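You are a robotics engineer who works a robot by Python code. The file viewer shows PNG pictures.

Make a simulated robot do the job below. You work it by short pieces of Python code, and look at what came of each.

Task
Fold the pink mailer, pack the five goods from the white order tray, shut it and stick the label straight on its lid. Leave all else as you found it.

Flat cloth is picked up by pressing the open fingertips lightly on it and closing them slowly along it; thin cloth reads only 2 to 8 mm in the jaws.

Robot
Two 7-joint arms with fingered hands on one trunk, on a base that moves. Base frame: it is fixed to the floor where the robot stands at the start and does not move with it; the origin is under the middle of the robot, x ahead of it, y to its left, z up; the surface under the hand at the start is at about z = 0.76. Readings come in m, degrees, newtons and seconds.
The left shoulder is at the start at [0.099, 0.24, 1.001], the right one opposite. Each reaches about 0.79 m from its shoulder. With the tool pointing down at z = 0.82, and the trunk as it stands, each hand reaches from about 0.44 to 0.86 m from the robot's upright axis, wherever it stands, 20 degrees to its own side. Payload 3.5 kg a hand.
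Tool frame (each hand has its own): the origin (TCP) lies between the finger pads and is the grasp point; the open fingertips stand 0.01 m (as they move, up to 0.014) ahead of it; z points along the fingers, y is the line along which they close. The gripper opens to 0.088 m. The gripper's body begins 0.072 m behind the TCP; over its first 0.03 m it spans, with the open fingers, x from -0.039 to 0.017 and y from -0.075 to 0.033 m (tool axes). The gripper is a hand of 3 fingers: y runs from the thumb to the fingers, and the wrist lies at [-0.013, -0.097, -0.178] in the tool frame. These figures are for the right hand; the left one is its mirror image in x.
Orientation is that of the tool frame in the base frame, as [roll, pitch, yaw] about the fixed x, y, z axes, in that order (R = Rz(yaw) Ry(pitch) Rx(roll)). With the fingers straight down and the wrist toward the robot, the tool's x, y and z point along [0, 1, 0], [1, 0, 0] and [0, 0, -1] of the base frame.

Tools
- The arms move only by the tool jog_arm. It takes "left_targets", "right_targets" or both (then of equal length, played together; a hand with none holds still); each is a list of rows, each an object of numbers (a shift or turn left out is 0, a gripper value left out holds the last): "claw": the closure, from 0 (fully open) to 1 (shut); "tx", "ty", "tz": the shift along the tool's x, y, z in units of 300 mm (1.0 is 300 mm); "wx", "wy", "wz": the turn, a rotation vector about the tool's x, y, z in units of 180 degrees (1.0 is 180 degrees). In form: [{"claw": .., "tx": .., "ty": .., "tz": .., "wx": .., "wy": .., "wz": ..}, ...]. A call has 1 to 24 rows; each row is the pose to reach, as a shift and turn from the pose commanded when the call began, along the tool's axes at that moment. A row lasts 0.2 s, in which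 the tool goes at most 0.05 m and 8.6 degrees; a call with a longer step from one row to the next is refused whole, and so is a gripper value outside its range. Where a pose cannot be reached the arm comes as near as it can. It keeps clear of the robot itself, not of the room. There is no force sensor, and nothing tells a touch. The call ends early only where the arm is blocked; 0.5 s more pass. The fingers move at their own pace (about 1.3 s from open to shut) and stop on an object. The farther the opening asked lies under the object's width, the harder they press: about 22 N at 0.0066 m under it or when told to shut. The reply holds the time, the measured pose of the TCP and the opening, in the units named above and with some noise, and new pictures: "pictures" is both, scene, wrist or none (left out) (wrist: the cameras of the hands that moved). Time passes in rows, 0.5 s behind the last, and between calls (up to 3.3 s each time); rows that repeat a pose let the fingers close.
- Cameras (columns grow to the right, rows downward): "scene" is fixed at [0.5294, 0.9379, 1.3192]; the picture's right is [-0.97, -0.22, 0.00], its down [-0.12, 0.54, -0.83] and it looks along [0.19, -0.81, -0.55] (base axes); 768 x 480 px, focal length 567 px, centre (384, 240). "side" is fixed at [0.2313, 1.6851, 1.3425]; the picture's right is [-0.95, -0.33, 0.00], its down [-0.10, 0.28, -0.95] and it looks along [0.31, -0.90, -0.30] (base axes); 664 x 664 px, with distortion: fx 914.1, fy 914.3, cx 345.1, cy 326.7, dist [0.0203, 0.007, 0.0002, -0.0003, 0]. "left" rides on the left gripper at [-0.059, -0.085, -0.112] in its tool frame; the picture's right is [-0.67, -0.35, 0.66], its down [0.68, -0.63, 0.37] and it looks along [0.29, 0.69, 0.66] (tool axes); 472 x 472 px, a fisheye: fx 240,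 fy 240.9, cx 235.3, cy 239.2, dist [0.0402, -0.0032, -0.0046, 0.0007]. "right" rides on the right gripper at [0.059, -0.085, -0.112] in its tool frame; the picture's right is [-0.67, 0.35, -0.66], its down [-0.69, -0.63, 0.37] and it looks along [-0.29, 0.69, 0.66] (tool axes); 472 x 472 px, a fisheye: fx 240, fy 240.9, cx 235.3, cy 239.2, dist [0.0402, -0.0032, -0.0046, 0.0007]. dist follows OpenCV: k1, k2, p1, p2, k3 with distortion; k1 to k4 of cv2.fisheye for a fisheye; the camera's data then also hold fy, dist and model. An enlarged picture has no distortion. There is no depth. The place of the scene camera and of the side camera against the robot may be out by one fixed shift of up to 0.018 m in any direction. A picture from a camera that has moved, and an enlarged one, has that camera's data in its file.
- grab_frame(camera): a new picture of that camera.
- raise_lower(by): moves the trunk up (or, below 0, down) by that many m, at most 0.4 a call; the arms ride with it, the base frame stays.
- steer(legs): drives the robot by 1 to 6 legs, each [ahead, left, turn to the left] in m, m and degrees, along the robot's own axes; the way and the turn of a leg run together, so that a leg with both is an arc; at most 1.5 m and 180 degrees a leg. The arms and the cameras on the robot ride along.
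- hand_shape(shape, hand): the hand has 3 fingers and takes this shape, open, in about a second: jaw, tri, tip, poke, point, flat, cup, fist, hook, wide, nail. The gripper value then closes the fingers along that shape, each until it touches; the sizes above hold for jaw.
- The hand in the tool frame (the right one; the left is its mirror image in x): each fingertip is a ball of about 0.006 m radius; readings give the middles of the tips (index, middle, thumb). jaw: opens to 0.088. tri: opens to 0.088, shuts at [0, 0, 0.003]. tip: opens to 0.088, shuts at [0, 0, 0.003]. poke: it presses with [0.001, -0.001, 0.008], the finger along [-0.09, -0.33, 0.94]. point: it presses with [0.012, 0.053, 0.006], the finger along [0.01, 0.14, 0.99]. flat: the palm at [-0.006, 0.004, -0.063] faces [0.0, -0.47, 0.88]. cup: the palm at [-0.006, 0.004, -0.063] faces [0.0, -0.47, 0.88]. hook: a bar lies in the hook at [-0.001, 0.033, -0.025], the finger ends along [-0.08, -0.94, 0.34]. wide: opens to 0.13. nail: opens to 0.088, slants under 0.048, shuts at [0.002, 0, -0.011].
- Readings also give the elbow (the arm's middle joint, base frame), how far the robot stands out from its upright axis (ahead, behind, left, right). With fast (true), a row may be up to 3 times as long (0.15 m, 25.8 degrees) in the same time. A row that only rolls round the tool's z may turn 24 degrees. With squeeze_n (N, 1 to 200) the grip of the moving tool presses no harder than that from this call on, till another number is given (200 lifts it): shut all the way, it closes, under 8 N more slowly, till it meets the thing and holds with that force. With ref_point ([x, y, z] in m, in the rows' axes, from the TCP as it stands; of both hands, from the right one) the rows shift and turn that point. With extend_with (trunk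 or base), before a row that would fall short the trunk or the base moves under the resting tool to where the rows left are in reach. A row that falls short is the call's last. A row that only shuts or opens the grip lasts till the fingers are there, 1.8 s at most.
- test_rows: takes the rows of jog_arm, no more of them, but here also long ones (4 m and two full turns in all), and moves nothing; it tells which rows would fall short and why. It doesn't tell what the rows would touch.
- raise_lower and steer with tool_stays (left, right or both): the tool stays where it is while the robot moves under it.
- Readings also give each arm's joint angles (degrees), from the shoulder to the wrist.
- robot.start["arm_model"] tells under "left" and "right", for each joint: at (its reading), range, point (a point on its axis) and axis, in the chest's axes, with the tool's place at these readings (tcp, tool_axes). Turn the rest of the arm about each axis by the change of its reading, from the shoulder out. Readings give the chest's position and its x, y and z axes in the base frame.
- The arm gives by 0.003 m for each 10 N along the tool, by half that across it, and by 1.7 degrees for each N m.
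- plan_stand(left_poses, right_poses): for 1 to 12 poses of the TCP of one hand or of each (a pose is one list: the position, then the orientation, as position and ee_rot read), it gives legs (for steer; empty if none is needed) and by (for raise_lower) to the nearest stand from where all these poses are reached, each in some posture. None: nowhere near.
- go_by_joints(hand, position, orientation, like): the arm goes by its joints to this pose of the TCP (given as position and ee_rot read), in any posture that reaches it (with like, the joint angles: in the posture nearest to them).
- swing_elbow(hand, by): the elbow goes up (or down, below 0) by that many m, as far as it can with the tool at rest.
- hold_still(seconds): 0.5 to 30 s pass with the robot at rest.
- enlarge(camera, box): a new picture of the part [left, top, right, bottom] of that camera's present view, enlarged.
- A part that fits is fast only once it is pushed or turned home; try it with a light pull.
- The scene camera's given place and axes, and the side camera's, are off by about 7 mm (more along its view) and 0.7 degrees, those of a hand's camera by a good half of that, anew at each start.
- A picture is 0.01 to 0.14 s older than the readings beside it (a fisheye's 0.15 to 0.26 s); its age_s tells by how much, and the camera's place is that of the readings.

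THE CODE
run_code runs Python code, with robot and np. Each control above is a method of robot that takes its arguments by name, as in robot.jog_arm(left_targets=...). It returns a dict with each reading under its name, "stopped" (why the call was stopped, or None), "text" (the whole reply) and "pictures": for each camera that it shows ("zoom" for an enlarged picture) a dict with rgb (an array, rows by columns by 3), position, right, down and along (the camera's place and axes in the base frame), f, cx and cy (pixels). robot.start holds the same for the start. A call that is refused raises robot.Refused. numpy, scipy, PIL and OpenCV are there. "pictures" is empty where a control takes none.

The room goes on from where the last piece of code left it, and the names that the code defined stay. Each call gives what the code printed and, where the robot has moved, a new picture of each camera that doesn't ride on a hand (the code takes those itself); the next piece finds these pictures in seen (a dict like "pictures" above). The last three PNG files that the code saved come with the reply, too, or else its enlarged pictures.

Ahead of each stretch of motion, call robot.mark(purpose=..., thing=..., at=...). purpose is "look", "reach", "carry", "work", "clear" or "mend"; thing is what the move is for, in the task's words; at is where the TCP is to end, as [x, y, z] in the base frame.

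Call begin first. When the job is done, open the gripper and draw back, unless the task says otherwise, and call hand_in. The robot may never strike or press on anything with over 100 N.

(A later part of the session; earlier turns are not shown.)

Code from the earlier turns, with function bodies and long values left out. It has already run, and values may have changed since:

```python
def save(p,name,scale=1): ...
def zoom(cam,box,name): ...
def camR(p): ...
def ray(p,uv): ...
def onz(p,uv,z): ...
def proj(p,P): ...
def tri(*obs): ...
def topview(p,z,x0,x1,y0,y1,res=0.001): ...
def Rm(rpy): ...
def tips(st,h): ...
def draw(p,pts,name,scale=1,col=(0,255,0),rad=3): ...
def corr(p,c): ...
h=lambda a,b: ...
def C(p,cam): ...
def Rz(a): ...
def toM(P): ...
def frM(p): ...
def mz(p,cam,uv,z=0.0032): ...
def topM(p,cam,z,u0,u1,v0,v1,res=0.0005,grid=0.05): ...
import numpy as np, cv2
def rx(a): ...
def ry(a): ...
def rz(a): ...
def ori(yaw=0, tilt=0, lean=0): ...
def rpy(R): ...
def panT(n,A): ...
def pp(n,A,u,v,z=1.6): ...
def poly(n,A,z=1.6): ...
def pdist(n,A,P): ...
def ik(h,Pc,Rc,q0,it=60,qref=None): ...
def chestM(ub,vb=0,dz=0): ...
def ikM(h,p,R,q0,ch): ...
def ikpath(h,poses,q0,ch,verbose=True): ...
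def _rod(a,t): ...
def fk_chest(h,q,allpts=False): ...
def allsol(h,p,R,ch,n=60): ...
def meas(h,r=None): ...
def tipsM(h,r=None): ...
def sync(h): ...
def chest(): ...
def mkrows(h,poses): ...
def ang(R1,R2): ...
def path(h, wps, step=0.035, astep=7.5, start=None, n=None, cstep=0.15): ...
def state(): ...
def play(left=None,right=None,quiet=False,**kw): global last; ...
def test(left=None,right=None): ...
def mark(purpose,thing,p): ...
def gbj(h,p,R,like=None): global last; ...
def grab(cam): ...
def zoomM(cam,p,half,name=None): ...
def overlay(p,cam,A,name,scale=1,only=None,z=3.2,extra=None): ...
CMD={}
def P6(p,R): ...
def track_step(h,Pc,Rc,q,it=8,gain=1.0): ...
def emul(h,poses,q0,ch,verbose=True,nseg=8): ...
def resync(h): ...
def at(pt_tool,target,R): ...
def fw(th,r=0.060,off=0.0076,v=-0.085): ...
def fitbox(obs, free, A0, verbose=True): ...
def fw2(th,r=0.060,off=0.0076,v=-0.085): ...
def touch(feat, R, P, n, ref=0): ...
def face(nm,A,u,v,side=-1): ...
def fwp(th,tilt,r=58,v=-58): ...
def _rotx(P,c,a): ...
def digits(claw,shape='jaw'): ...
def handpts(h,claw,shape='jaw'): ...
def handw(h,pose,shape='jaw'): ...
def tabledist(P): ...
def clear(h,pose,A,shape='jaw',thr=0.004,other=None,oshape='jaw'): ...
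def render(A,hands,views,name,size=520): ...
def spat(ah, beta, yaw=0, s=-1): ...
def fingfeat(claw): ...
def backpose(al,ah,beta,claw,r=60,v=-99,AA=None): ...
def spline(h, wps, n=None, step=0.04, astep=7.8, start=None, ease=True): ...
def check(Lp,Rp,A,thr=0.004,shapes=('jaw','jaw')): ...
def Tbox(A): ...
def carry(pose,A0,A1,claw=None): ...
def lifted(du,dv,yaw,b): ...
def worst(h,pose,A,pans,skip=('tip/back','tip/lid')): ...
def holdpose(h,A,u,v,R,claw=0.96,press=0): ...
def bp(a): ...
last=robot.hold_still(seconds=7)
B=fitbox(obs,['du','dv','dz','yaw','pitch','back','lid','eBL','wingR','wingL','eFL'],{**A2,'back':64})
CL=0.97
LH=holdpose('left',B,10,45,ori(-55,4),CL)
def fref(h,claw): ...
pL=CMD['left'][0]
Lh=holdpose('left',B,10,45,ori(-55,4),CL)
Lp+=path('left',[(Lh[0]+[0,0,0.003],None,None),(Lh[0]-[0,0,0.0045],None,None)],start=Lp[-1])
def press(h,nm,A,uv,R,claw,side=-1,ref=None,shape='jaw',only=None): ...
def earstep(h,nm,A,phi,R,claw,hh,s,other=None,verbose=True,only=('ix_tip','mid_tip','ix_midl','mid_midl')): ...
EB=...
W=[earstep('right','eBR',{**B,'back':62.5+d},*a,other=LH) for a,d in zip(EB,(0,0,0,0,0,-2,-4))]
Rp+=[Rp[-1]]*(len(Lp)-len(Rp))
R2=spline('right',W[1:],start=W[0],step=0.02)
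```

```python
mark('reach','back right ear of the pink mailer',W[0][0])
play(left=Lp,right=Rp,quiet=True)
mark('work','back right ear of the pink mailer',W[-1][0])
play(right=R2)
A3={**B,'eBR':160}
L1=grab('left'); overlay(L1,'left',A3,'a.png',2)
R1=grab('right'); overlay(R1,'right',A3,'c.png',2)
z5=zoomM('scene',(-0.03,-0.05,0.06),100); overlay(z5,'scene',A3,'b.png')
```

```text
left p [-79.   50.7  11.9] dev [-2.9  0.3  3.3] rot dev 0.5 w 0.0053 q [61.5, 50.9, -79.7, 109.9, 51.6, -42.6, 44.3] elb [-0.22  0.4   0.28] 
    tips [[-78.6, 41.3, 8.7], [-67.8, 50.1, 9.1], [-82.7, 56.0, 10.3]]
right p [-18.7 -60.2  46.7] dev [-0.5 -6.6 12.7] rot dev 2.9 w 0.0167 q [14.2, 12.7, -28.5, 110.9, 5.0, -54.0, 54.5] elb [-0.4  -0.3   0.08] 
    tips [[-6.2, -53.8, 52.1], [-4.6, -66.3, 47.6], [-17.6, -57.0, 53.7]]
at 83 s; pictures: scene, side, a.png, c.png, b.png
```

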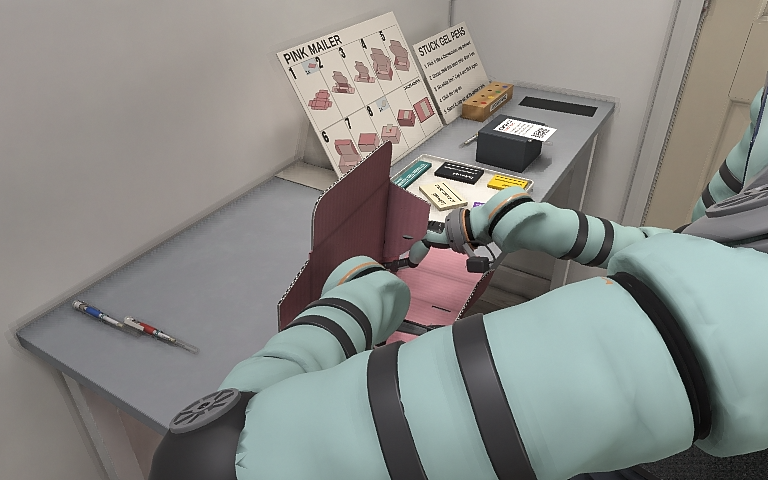

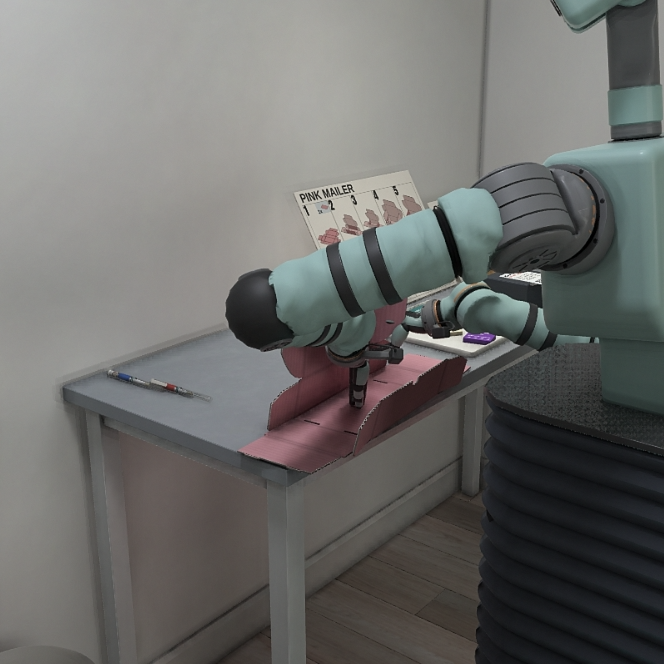

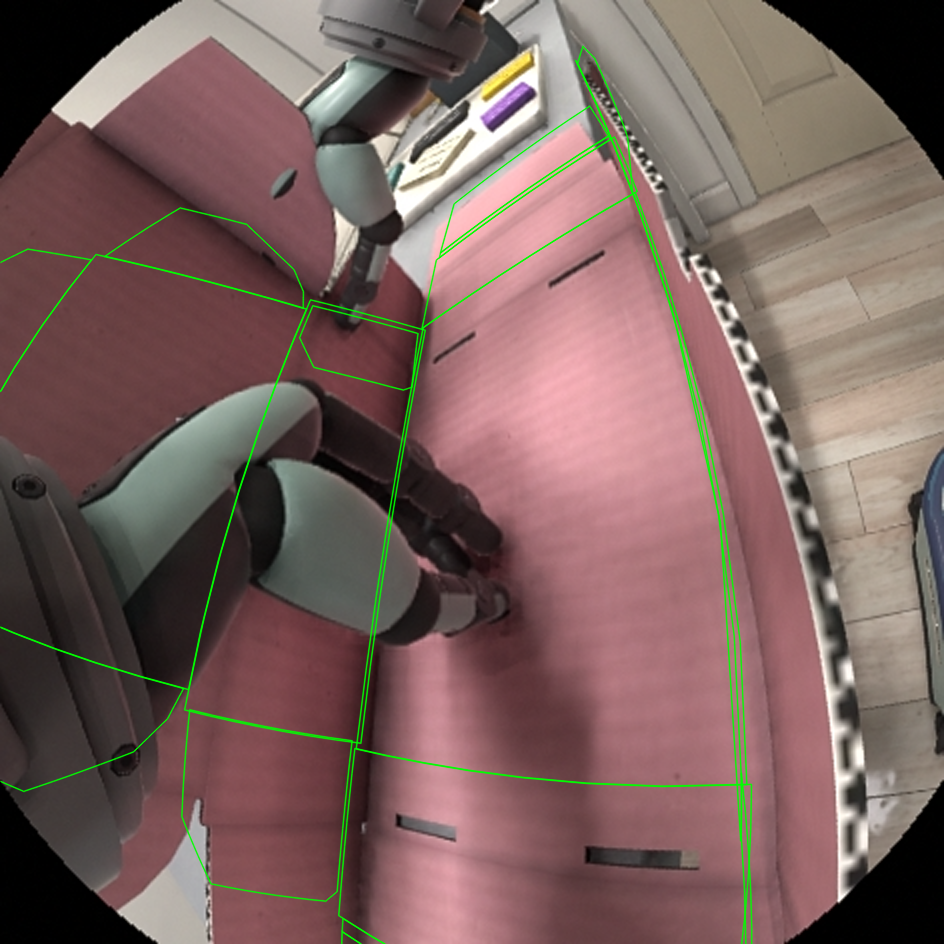

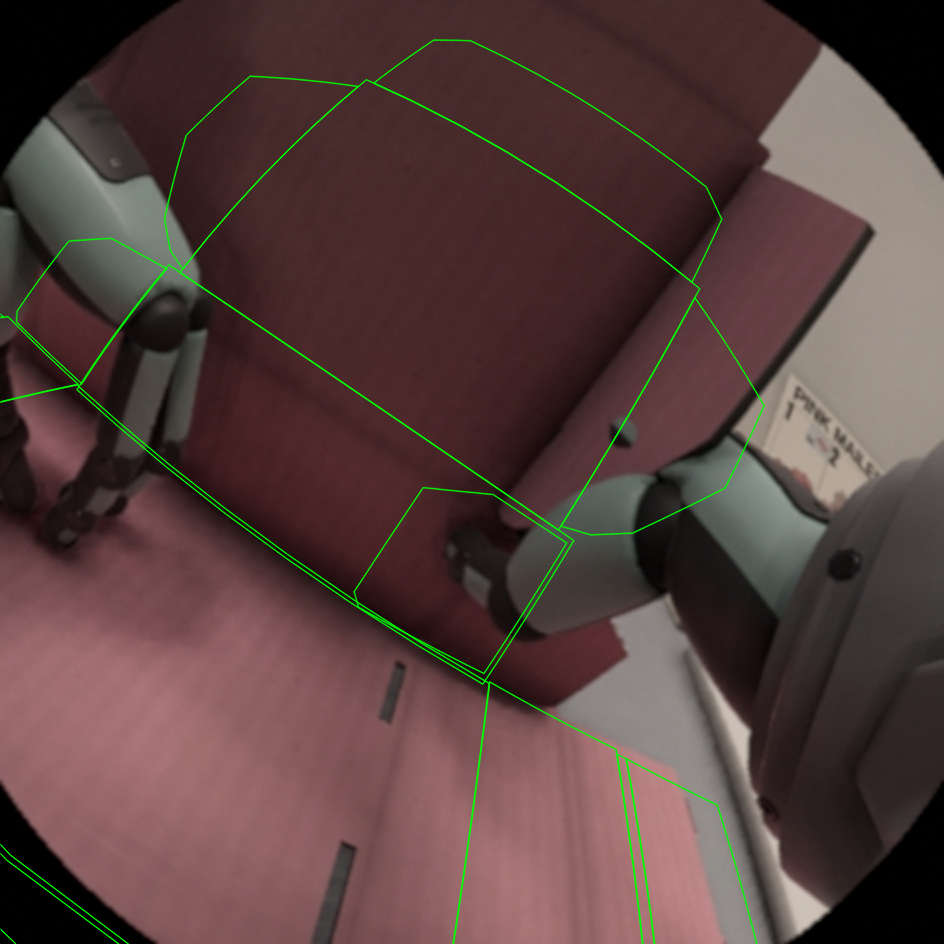

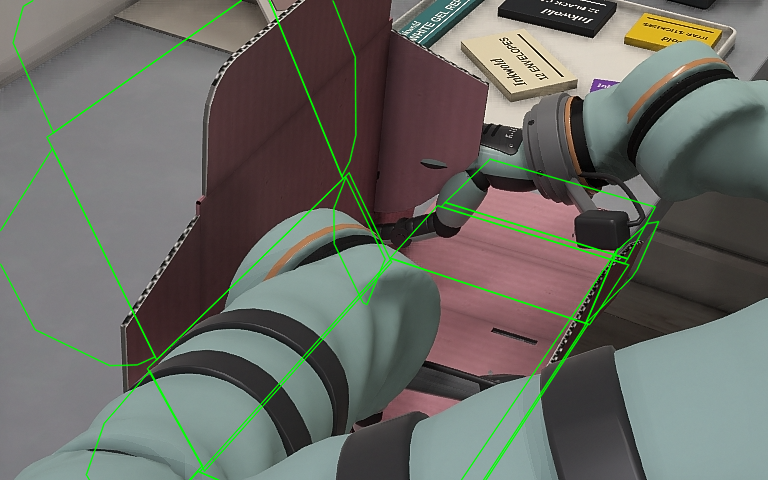

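```python
print(last['right_fingertips'])
obs=[(L1,'left',h(426,828),'base',(37,104.5,3.2)),(L1,'left',h(642,857),'base',(-37,104.5,3.2)),(L1,'left',h(454,347),'base',(37,-104.5,3.2)),(L1,'left',h(577,269),'base',(-37,-104.5,3.2)),(R1,'right',h(392,692),'base',(37,-104.5,3.2)),(z5,'scene',(515,335),'base',(-37,-104.5,3.2)),
(L1,'left',h(198,800),'back',(139,100,3.2)),(L1,'left',h(80,123),'lid',(275,-100,3.2)),(L1,'left',h(212,38),'wingR',(247.5,-159,3.2)),(R1,'right',h(873,231),'wingR',(247.5,-159,1.6)),(R1,'right',h(768,155),'lid',(275,-100,3.2)),(z5,'scene',(488,84),'wingR',(247.5,-159,1.6)),(z5,'scene',(200,200),'lid',(275,100,1.6)),(z5,'scene',(123,323),'wingL',(247.5,159,1.6)),(R1,'right',h(555,705),'eBR',(77.5,-173.5,3.2)),(R1,'right',h(627,656),'eBR',(120.7,-173.5,3.2)),(L1,'left',h(700,256),'front',(-138.5,11,1.6))]
M1=fitbox(obs,['du','dv','yaw','back','lid','wingR','eBR','front'],{**B,'back':95,'wingR':70,'dv':20})
Rw_,tw_=panT('back',M1); print((tipsM('right')*1000-tw_)@Rw_)
print(clear('right',(*meas('right'),0.8),M1))
overlay(R1,'right',M1,'c.png',2); zoomM('right',(0.0,-0.1,0.05),110,'a.png'); zoomM('left',(0.0,-0.1,0.05),60,'b.png');
```

```text
[[0.0048, 0.014, 0.0027], [-0.0085, 0.0124, 0.0032], [0.0045, 0.0044, -0.0045]]
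{'du': -85.5, 'dv': 30.9, 'yaw': 7.4, 'front': 75.6, 'eFL': -6.3, 'eFR': -8, 'back': 98.9, 'dz': 0, 'pitch': 0, 'lid': -4.0, 'eBL': 0.8, 'wingR': 80.7, 'wingL': 0, 'eBR': 1.9} [-2.6  1.6 -1.5  3.6 -0.2 -0.6 -0.2 -1.3  1.4 -0.8  0.2 -0.2 -0.8 -0.6  0.6 -2.1 -1.4 -0.1  0.4 -0.3  1.8 -2.  -1.2 -1.3 -2.2  2.5  0.7  1.9  1.3  1.5  1.9
 -1.5 -1.3 -4.7]
[[ 120.2354  -94.1933   -3.9873]
 [ 115.8016 -106.8218   -3.2367]
 [ 123.6324  -95.9569    7.3899]]
{'ix_midl/back': 2, 'ix_tip/back': -2, 'mid_tip/back': 0, 'ix_prox/lid': -3, 'ix_midl/lid': 1, 'mid_tip/eBR': 0, 'ix_prox/wingR': -5, 'ix_midl/wingR': 3, 'thenar/wingR': 3, 'palm/wingR': -4}
at 83 s; pictures: c.png, a.png, b.png
```

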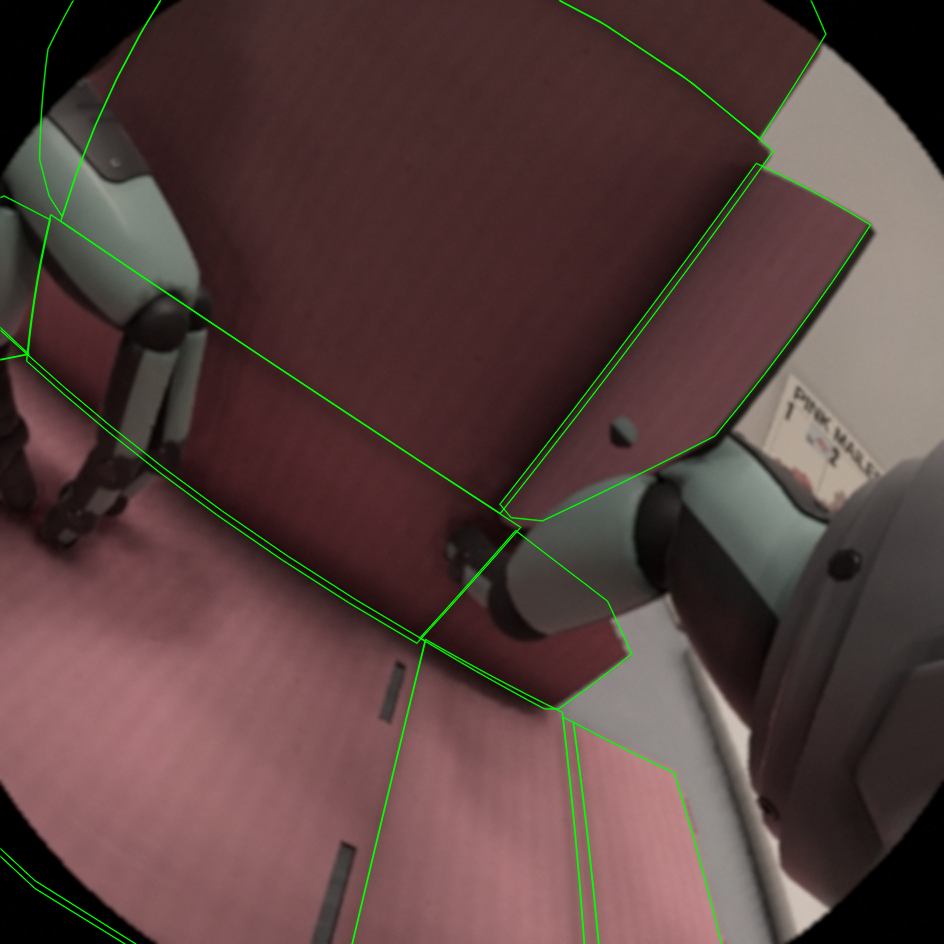

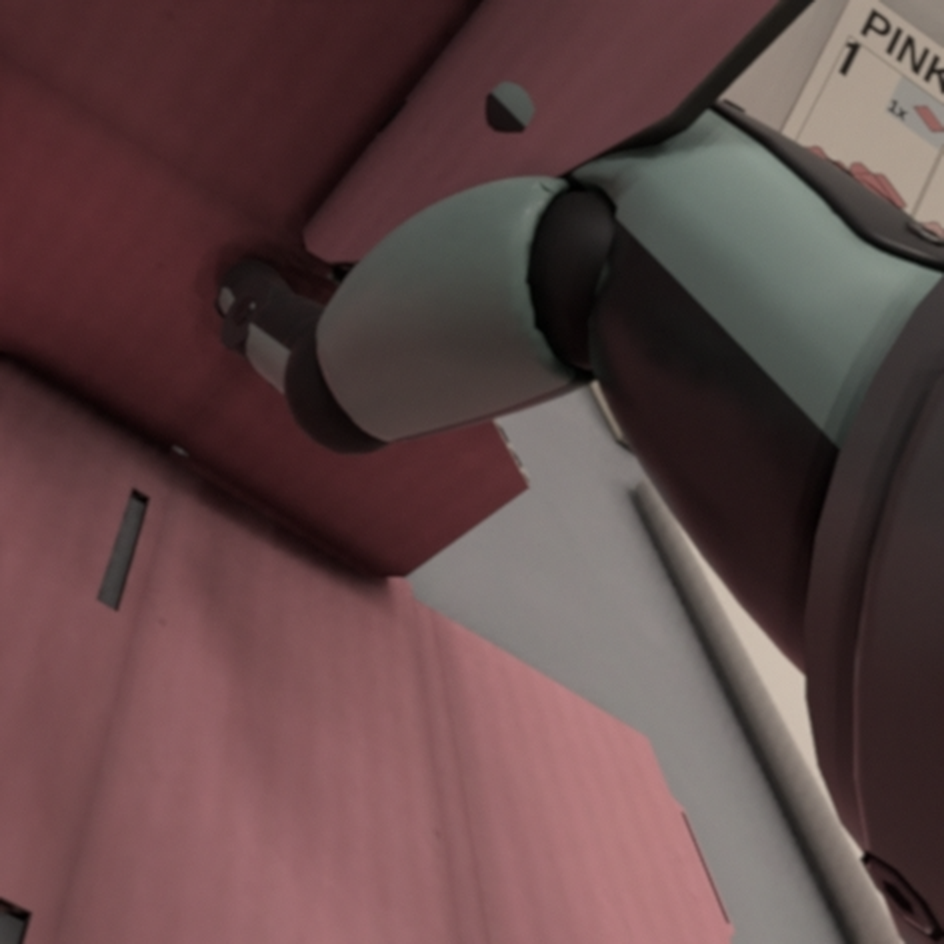

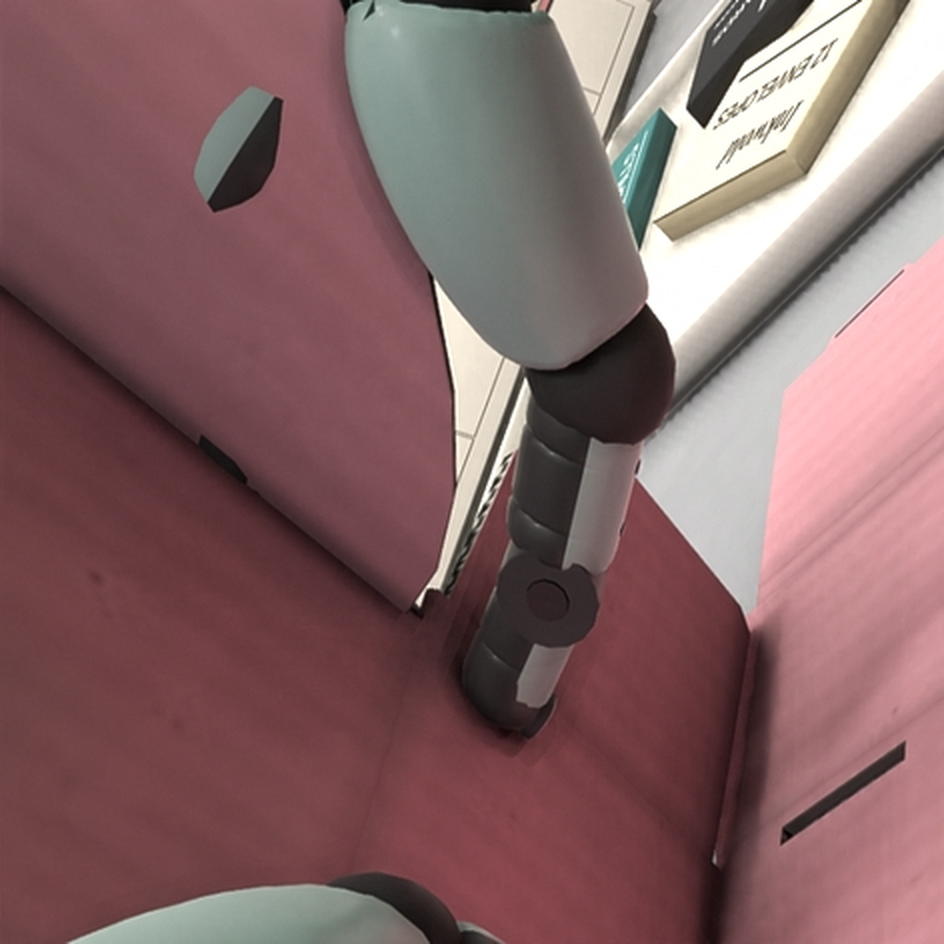

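```python
B={**M1,'back':62.5,'lid':2,'wingR':10,'eBR':0}
W0=earstep('right','eBR',B,-8,spat(62,30,B['yaw']),0.35,46,46)
W1=earstep('right','eBR',{**B,'back':85},0,ori(12,12,35),0.5,48,28)
pm,Rm_=meas('right')
Rp=path('right',[(pm+[-0.003,-0.012,0.002],Rm_,0.7)],cstep=0.3); Rp+=spline('right',[W1,W0],start=Rp[-1],step=0.018)
r=test(right=Rp)
mark('mend','back right ear of the pink mailer',W0[0])
play(right=Rp)
L1=grab('left'); overlay(L1,'left',B,'a.png',2)
R1=grab('right'); overlay(R1,'right',B,'c.png',2)
z3=zoomM('side',(-0.08,0.1,0.04),120); overlay(z3,'side',B,'b.png')
```

```text
-8 [ 0.008 -0.112  0.055] mid_tip (40.0, 49.5) {}
0 [-0.014 -0.095  0.047] ix_tip (52.0, 22.5) {}
every row is in reach
right fingertips at the last pose, as now bent (base frame): [[0.693, 0.215, 0.815], [0.685, 0.209, 0.804], [0.686, 0.21, 0.821]]
left p [-77.5  49.1  12.5] dev [-1.4 -1.3  3.9] rot dev 0.4 w 0.0044 q [61.1, 50.8, -79.1, 110.3, 50.9, -42.4, 44.8] elb [-0.22  0.4   0.28] 
    tips [[-77.1, 39.7, 9.4], [-64.4, 48.2, 11.0], [-81.6, 54.7, 9.3]]
right p [   7.8 -112.1   57.1] dev [-0.6 -0.5  2.3] rot dev 0.3 w 0.0554 q [35.5, 33.5, -22.6, 83.5, 99.1, -72.7, 65.2] elb [-0.29 -0.38  0.17] 
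    tips [[37.9, -102.5, 44.0], [34.1, -110.3, 33.3], [-22.8, -113.8, 72.6]]
at 86 s; pictures: scene, side, a.png, c.png, b.png
```

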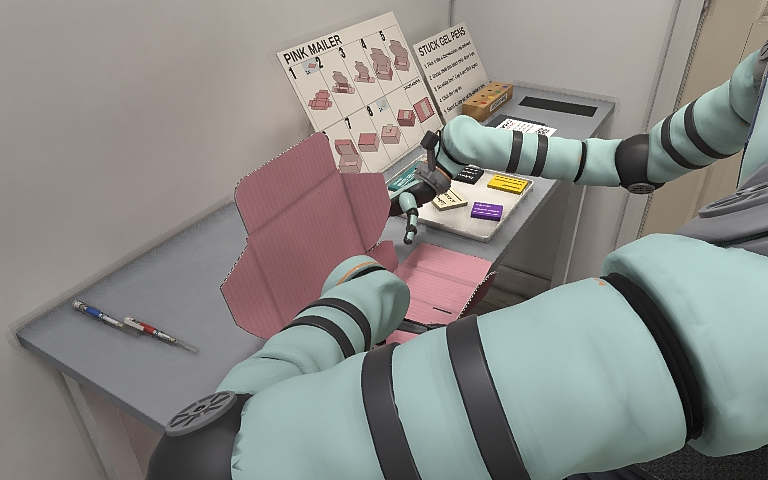

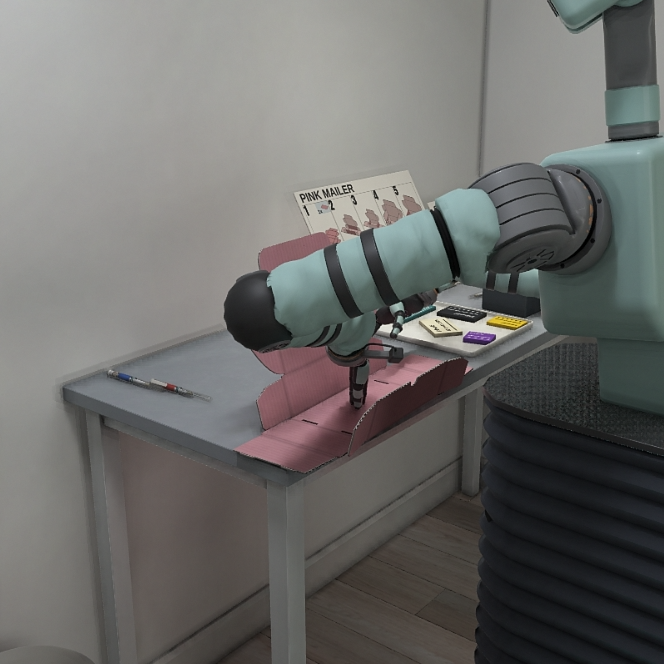

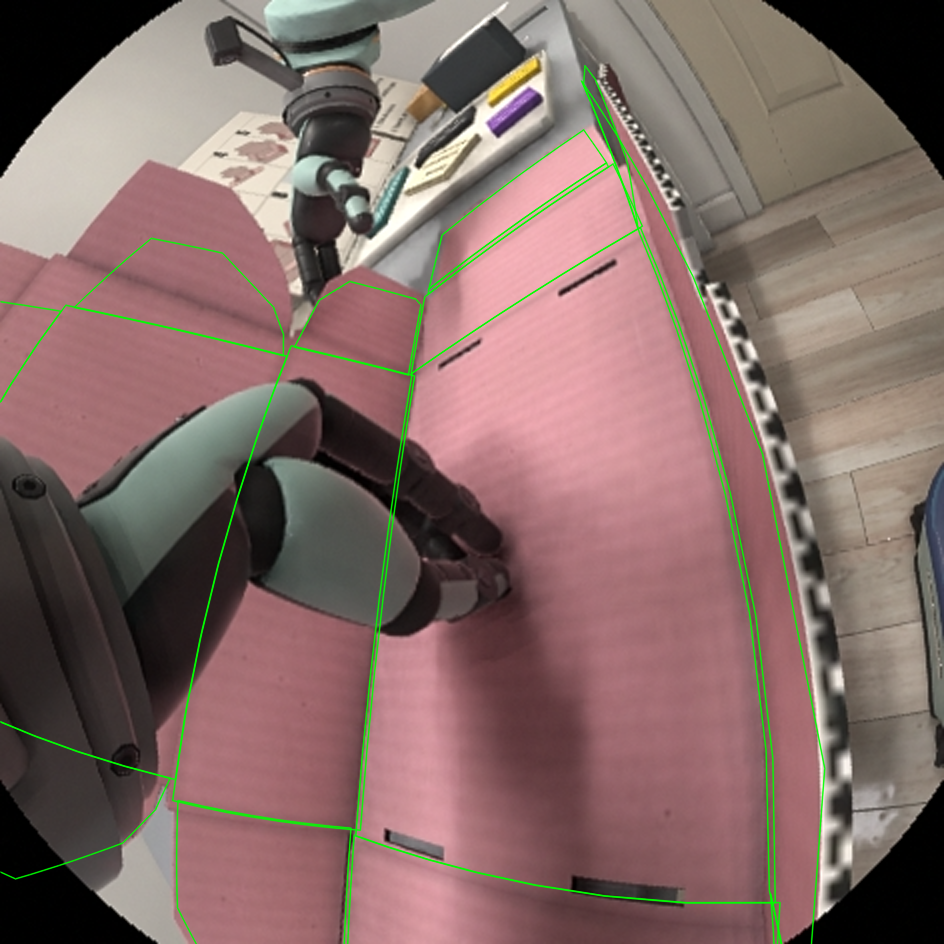

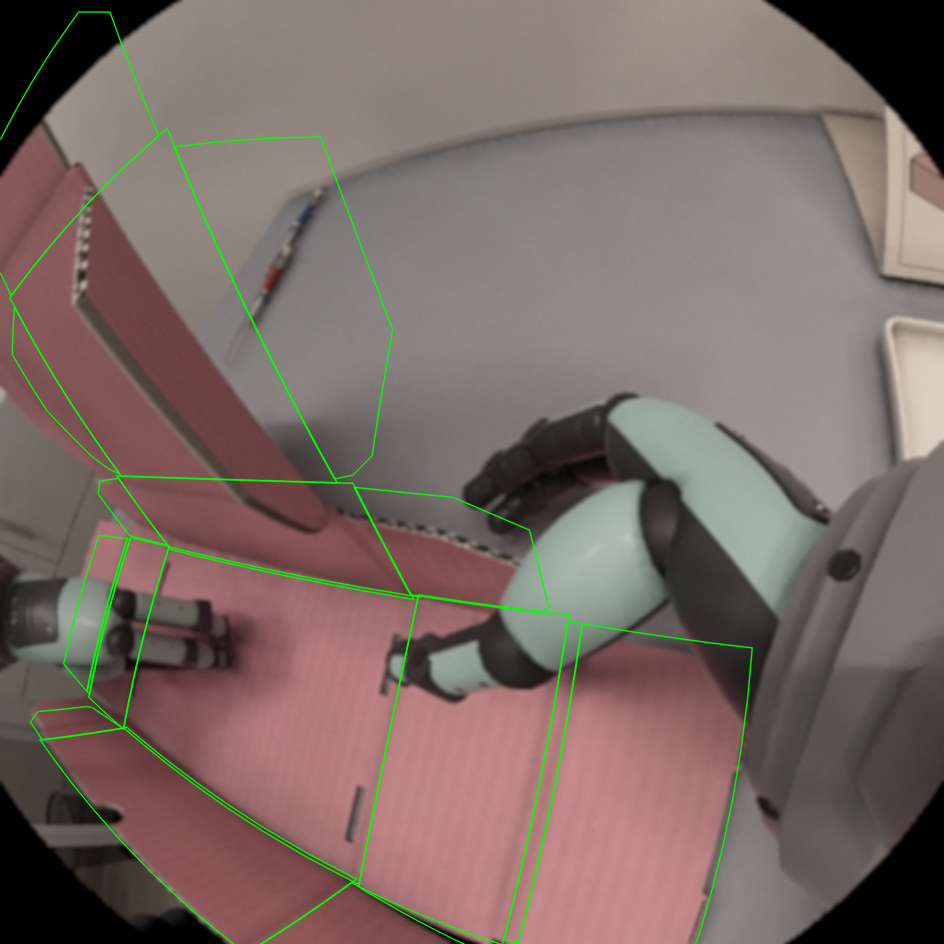

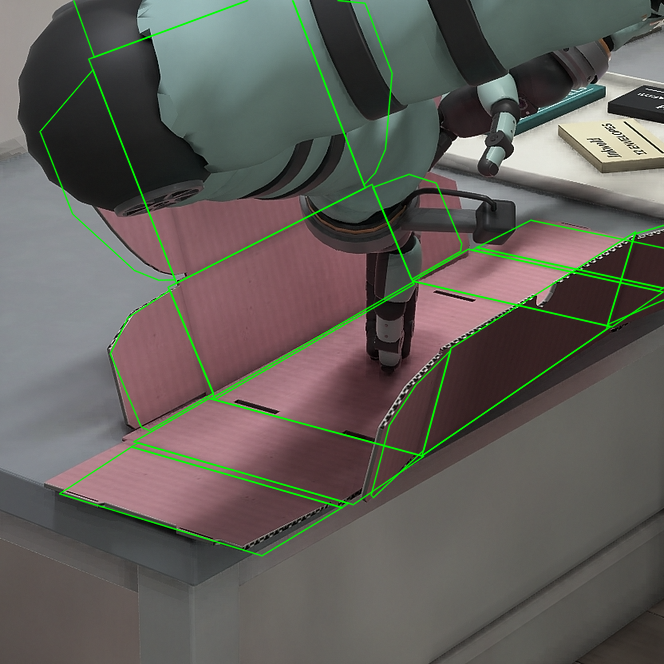

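```python
S5=seen['scene']
obs=[(L1,'left',h(414,844),'base',(37,104.5,3.2)),(L1,'left',h(627,890),'base',(-37,104.5,3.2)),(L1,'left',h(460,353),'base',(37,-104.5,3.2)),(L1,'left',h(587,278),'base',(-37,-104.5,3.2)),(R1,'right',h(355,814),'base',(-37,-104.5,3.2)),(z3,'side',(45,482),'rollL',(64,253,3.2)),(z3,'side',(245,547),'rollL',(-64,253,3.2)),(z3,'side',(257,407),'base',(37,104.5,3.2)),(z3,'side',(455,296),'base',(37,-104.5,3.2)),
(L1,'left',h(55,254),'lid',(275,-100,3.2)),(L1,'left',h(150,161),'wingR',(247.5,-159,3.2)),(L1,'left',h(233,186),'wingR',(199,-159,3.2)),(R1,'right',h(79,299),'wingR',(247.5,-159,1.6)),(R1,'right',h(245,502),'wingR',(199,-159,1.6)),(R1,'right',h(78,164),'lid',(275,-100,1.6)),(L1,'left',h(360,267),'eBR',(120.7,-173.5,3.2)),(z3,'side',(109,348),'eBL',(120.7,173.5,1.6)),(z3,'side',(181,281),'back',(139,104,1.6)),(L1,'left',h(292,340),'back',(139,-104,3.2)),(L1,'left',h(714,283),'front',(-138.5,11,1.6)),(z3,'side',(533,293),'front',(-138.5,11,1.6)),(z3,'side',(380,430),'eFL',(-120.7,173.5,1.6)),(L1,'left',h(603,66),'eFR',(-120.7,-173.5,1.6)),(S5,'scene',(221,287),'wingL',(247.5,159,1.6))]
B=fitbox(obs,['du','dv','yaw','back','lid','wingR','eBR','front','eBL','eFL','eFR'],{**B,'back':68,'wingR':55})
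```

```text
{'du': -86.1, 'dv': 33.6, 'yaw': 5.5, 'front': 75.1, 'eFL': -8.1, 'eFR': -5.6, 'back': 71.5, 'dz': 0, 'pitch': 0, 'lid': 2.1, 'eBL': 0.1, 'wingR': 40.2, 'wingL': 0, 'eBR': -0.7} [-3.3 -2.3 -4.9 -0.6 -0.7 -1.9 -1.  -2.4 -2.1  3.5  1.   7.8 -3.   7.7  0.8  0.1  2.4  0.1  2.1 -0.6 -0.5  0.1 -0.9  1.8 -0.4  0.5 -1.1 -2.5 -0.5  2.  -1.1
 -0.5  0.2  1.9 -1.5 -0.5  1.5 -4.1 -3.3 -2.5  3.9  3.6  0.2 -0.4  1.2  4.1 -0.6  1.2]
at 86 s; pictures: none, as the robot has not moved
```

```python
Y=B['yaw']; LHc=(*CMD['left'],CL)
EB=[(-10,ori(Y-8,0,45),0.45,20,52),(20,ori(Y-3,2,45),0.45,18,54),(50,ori(Y+5,6,45),0.45,16,54),(75,ori(Y+12,10,43),0.45,15,54),(95,ori(Y+18,14,40),0.45,15,54)]
W=[earstep('right','eBR',B,*a,other=LHc) for a in EB]
print('wall yields'); 
for a,w in zip(EB,W): print(clear('right',w,{**B,'back':85,'eBR':max(0,a[0]-10)},thr=0.003))
Rp=spline('right',W,step=0.014); check(None,Rp[:4],B); print(len(Rp)); r=test(right=Rp)
```

```text
-10 [-0.002 -0.112  0.016] ix_midl (50.0, 68.5) {'ix_prox/eBR': 0, 'mid_tip/table': 2}
20 [-0.033 -0.122  0.024] ix_tip (23.0, 50.5) {}
50 [-0.058 -0.117  0.028] ix_tip (21.0, 52.5) {}
75 [-0.074 -0.103  0.031] ix_tip (19.0, 55.5) {}
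95 [-0.081 -0.086  0.031] ix_tip (19.0, 57.5) {}
wall yields
{'mid_tip/table': 2}
{'ix_midl/eBR': 2, 'ix_tip/eBR': -3, 'mid_tip/eBR': 0}
{'ix_midl/eBR': 3, 'ix_tip/eBR': -5}
{'ix_midl/eBR': 0, 'ix_tip/eBR': -6}
{'ix_midl/eBR': -4, 'ix_tip/eBR': -6, 'mid_tip/eBR': 1}
0 L {'ix_tip/base': -4, 'mid_tip/base': -3, 'th_tip/base': -4, 'ix_tip/table': 0, 'mid_tip/table': 0, 'th_tip/table': -1} R {}
2 L {} R {'mid_tip/table': 1}
3 L {} R {'mid_tip/table': 1}
12
every row is in reach
right fingertips at the last pose, as now bent (base frame): [[0.637, 0.271, 0.802], [0.638, 0.261, 0.793], [0.57, 0.274, 0.787]]
at 86 s; pictures: scene, side
```

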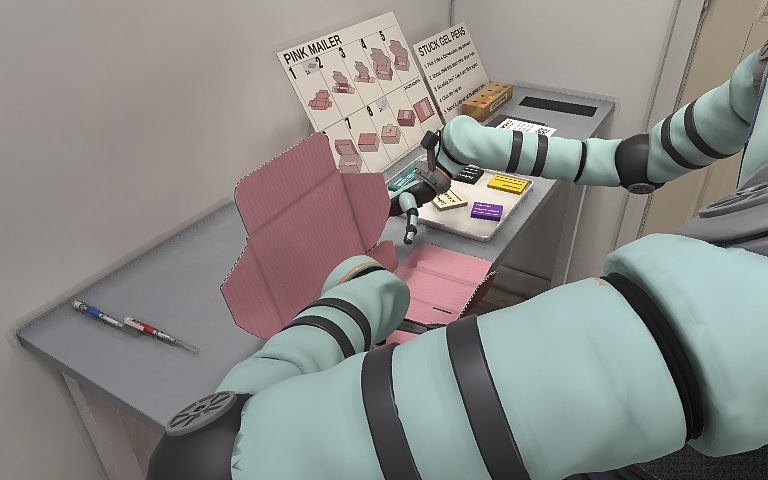

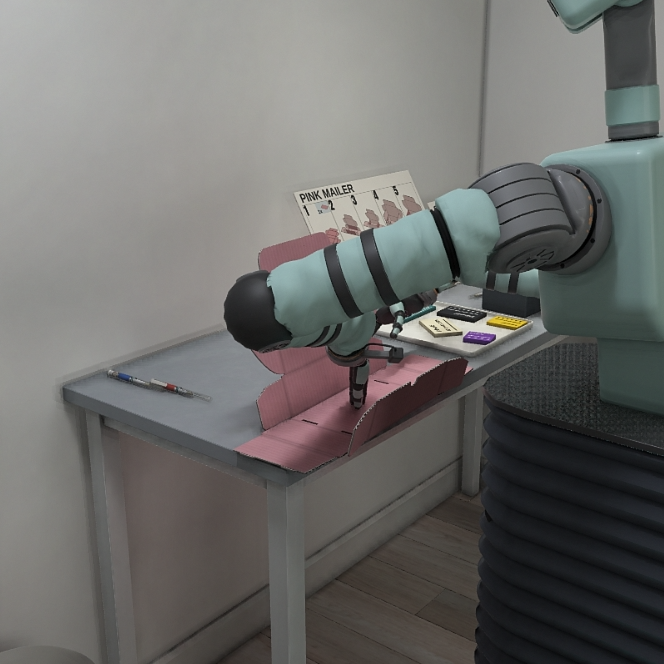

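```python
EB=[(-10,ori(Y-16,0,54),0.45,19,54),(20,ori(Y-6,2,50),0.45,17,55),(55,ori(Y+5,6,46),0.45,15,55)]
W=[earstep('right','eBR',B,*a,other=LHc) for a in EB]
Rp=spline('right',W,step=0.014); r=test(right=Rp)
mark('work','back right ear of the pink mailer',W[-1][0])
play(right=Rp)
A3={**B,'eBR':55}
L1=grab('left'); overlay(L1,'left',A3,'a.png',2)
R1=grab('right'); overlay(R1,'right',A3,'c.png',2)
z5=zoomM('scene',(-0.03,-0.1,0.04),50); overlay(z5,'scene',A3,'b.png')
```

```text
-10 [-0.003 -0.11   0.015] ix_midl (39.0, 67.5) {'ix_prox/eBR': 2, 'mid_tip/table': 0}
20 [-0.034 -0.122  0.023] ix_tip (22.0, 51.5) {}
55 [-0.063 -0.115  0.029] ix_tip (20.0, 54.5) {}
every row is in reach
right fingertips at the last pose, as now bent (base frame): [[0.645, 0.232, 0.796], [0.643, 0.223, 0.786], [0.577, 0.246, 0.788]]
left p [-76.2  49.5  12.9] dev [-0.1 -0.9  4.3] rot dev 0.3 w 0.0051 q [61.2, 50.8, -79.2, 110.2, 51.1, -42.4, 44.6] elb [-0.22  0.4   0.28] 
    tips [[-75.8, 40.1, 9.8], [-63.1, 48.6, 11.4], [-81.2, 55.7, 10.2]]
right p [ -62.  -113.6   31.9] dev [0.8 1.9 2.9] rot dev 0.2 w 0.0477 q [14.0, 36.1, -24.2, 109.2, 64.5, -45.6, 47.7] elb [-0.4  -0.41  0.13] 
    tips [[-33.5, -105.4, 36.0], [-30.9, -114.4, 25.5], [-92.8, -115.1, 27.7]]
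at 89 s; pictures: scene, side, a.png, c.png, b.png
```

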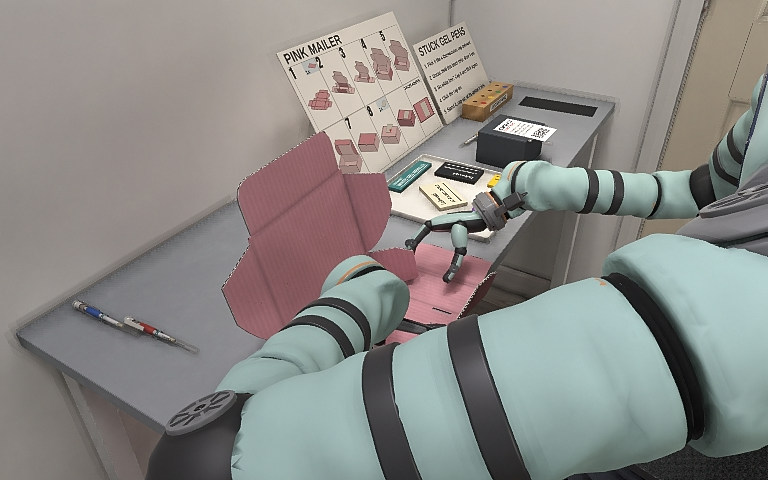

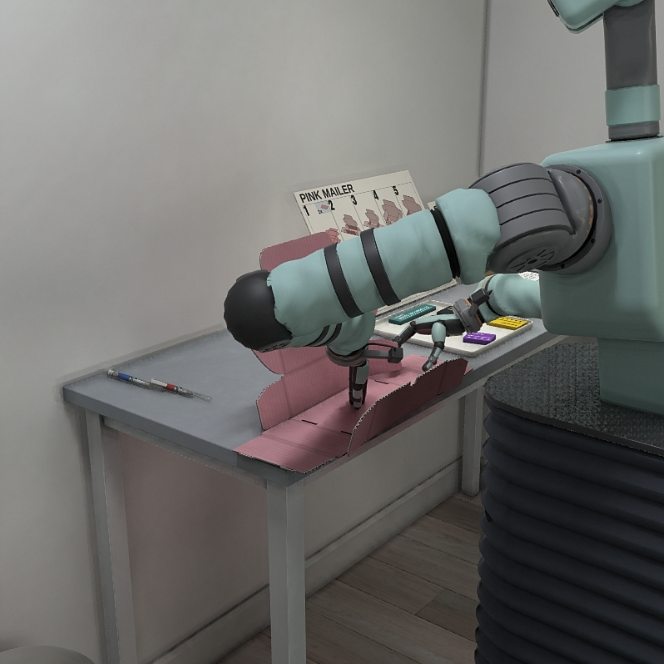

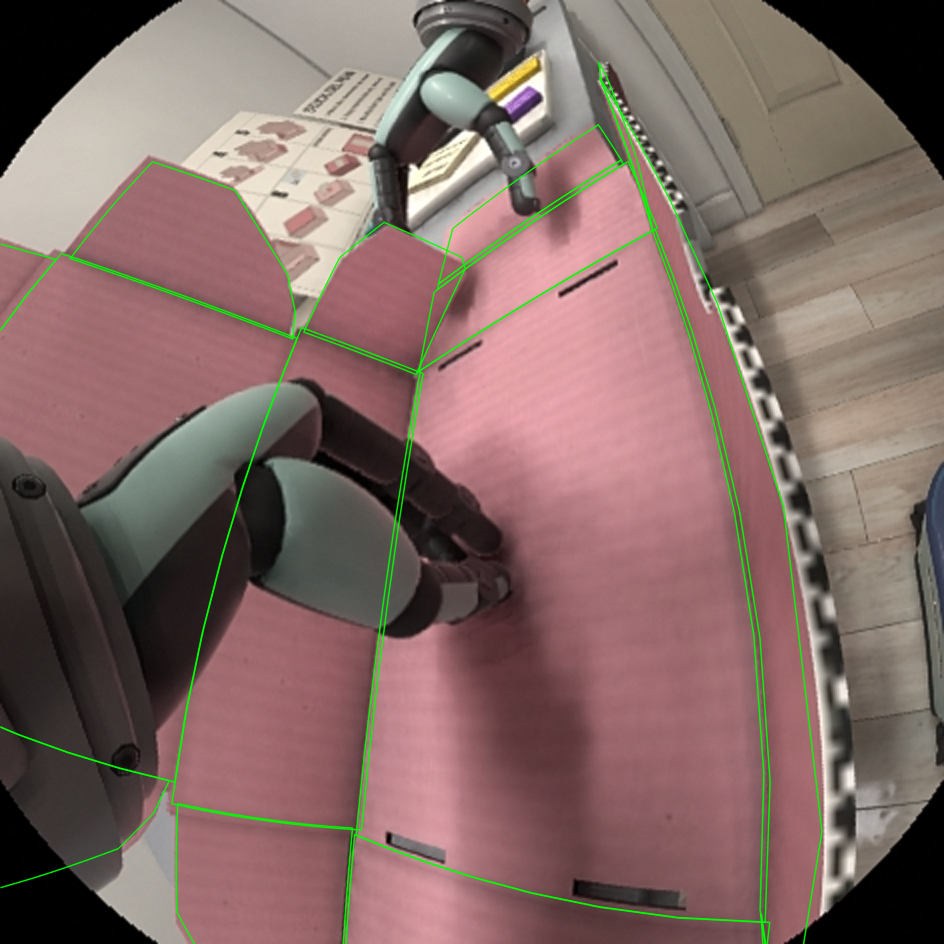

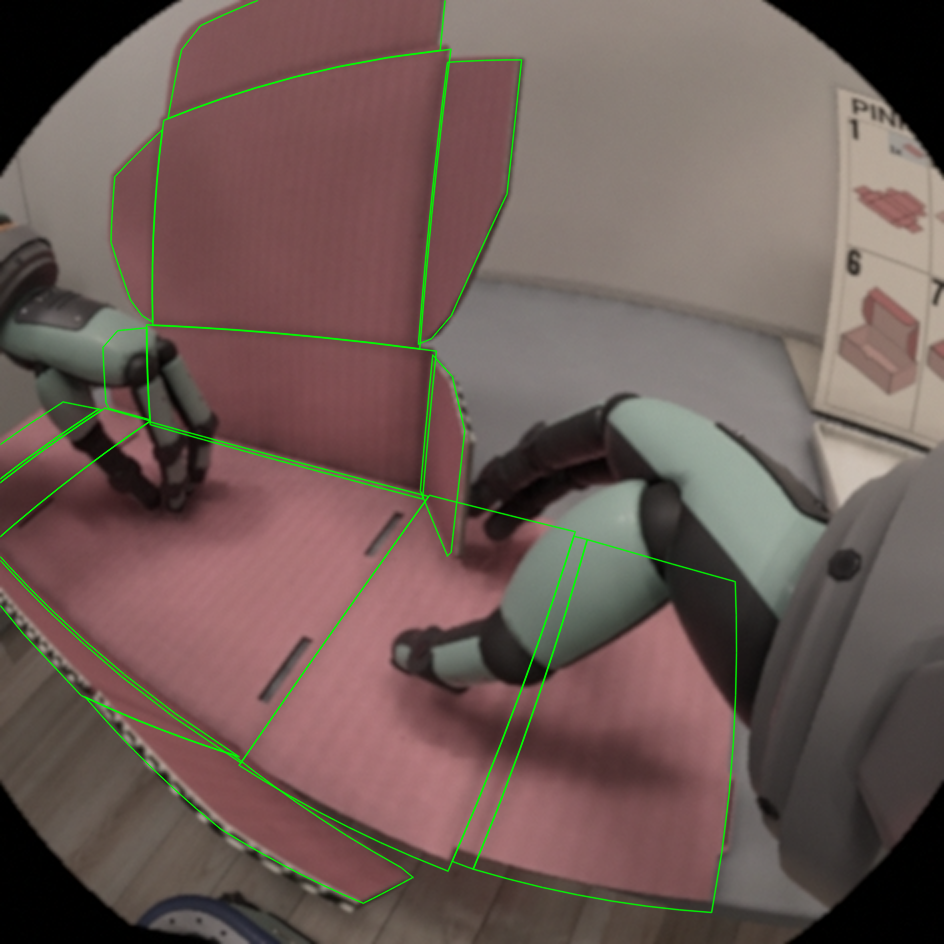

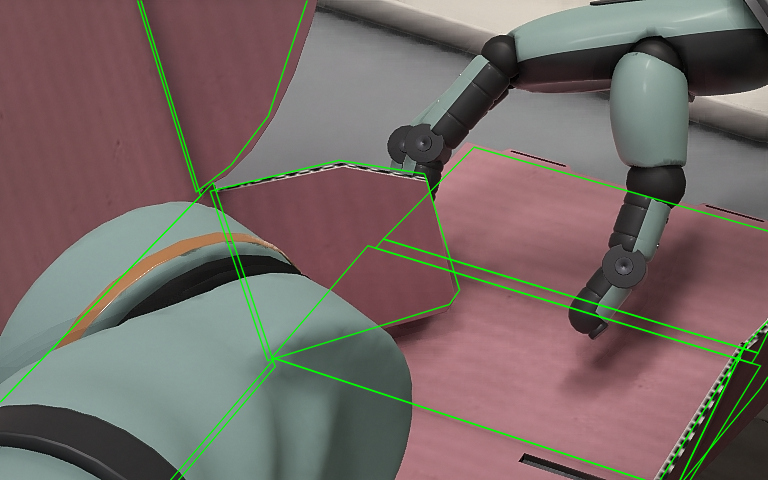

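```python
resync('right')
EB=[(78,ori(Y+12,10,43),0.5,16,54),(100,ori(Y+17,15,38),0.6,16,53),(122,ori(Y+14,20,28),0.75,17,53),(144,ori(Y+8,22,18),0.87,18,53),(160,ori(Y+3,22,12),0.9,19,53),(172,ori(Y,22,10),0.9,20,53)]
W=[earstep('right','eBR',{**B,'back':71.5+d},*a,other=LHc) for a,d in zip(EB,(0,0,0,-1,-2,-3))]
Rp=spline('right',W,step=0.016); r=test(right=Rp)
mark('work','back right ear of the pink mailer',W[-1][0])
play(right=Rp)
A3={**B,'eBR':165}
L1=grab('left'); overlay(L1,'left',A3,'a.png',2)
R1=grab('right'); overlay(R1,'right',A3,'c.png',2)
```

```text
78 [-0.073 -0.1    0.033] ix_tip (20.0, 55.5) {}
100 [-0.075 -0.08   0.033] ix_tip (19.0, 57.5) {}
122 [-0.068 -0.055  0.032] ix_tip (19.0, 58.5) {}
144 [-0.053 -0.034  0.031] ix_midl (33.0, 56.5) {}
160 [-0.041 -0.022  0.029] ix_midl (34.0, 58.5) {}
172 [-0.03  -0.016  0.026] mid_midl (33.0, 43.5) {}
every row is in reach
right fingertips at the last pose, as now bent (base frame): [[0.703, 0.312, 0.795], [0.7, 0.298, 0.793], [0.649, 0.326, 0.773]]
left p [-75.9  50.6  11.7] dev [0.2 0.1 3.1] rot dev 0.4 w 0.0052 q [61.3, 50.9, -79.1, 110.3, 51.1, -42.4, 44.7] elb [-0.23  0.4   0.28] 
    tips [[-75.6, 41.1, 8.6], [-62.8, 49.6, 10.2], [-79.9, 57.5, 9.3]]
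right p [-30.2 -17.4  24.2] dev [ 0.2 -1.9 -1.7] rot dev 0.3 w 0.009 q [16.9, 5.5, -35.4, 106.4, -4.2, -68.5, 66.2] elb [-0.39 -0.26  0.08] 
    tips [[-20.0, -11.3, 25.3], [-19.0, -25.9, 23.4], [-38.9, -17.0, 18.5]]
at 92 s; pictures: scene, side, a.png, c.png
```

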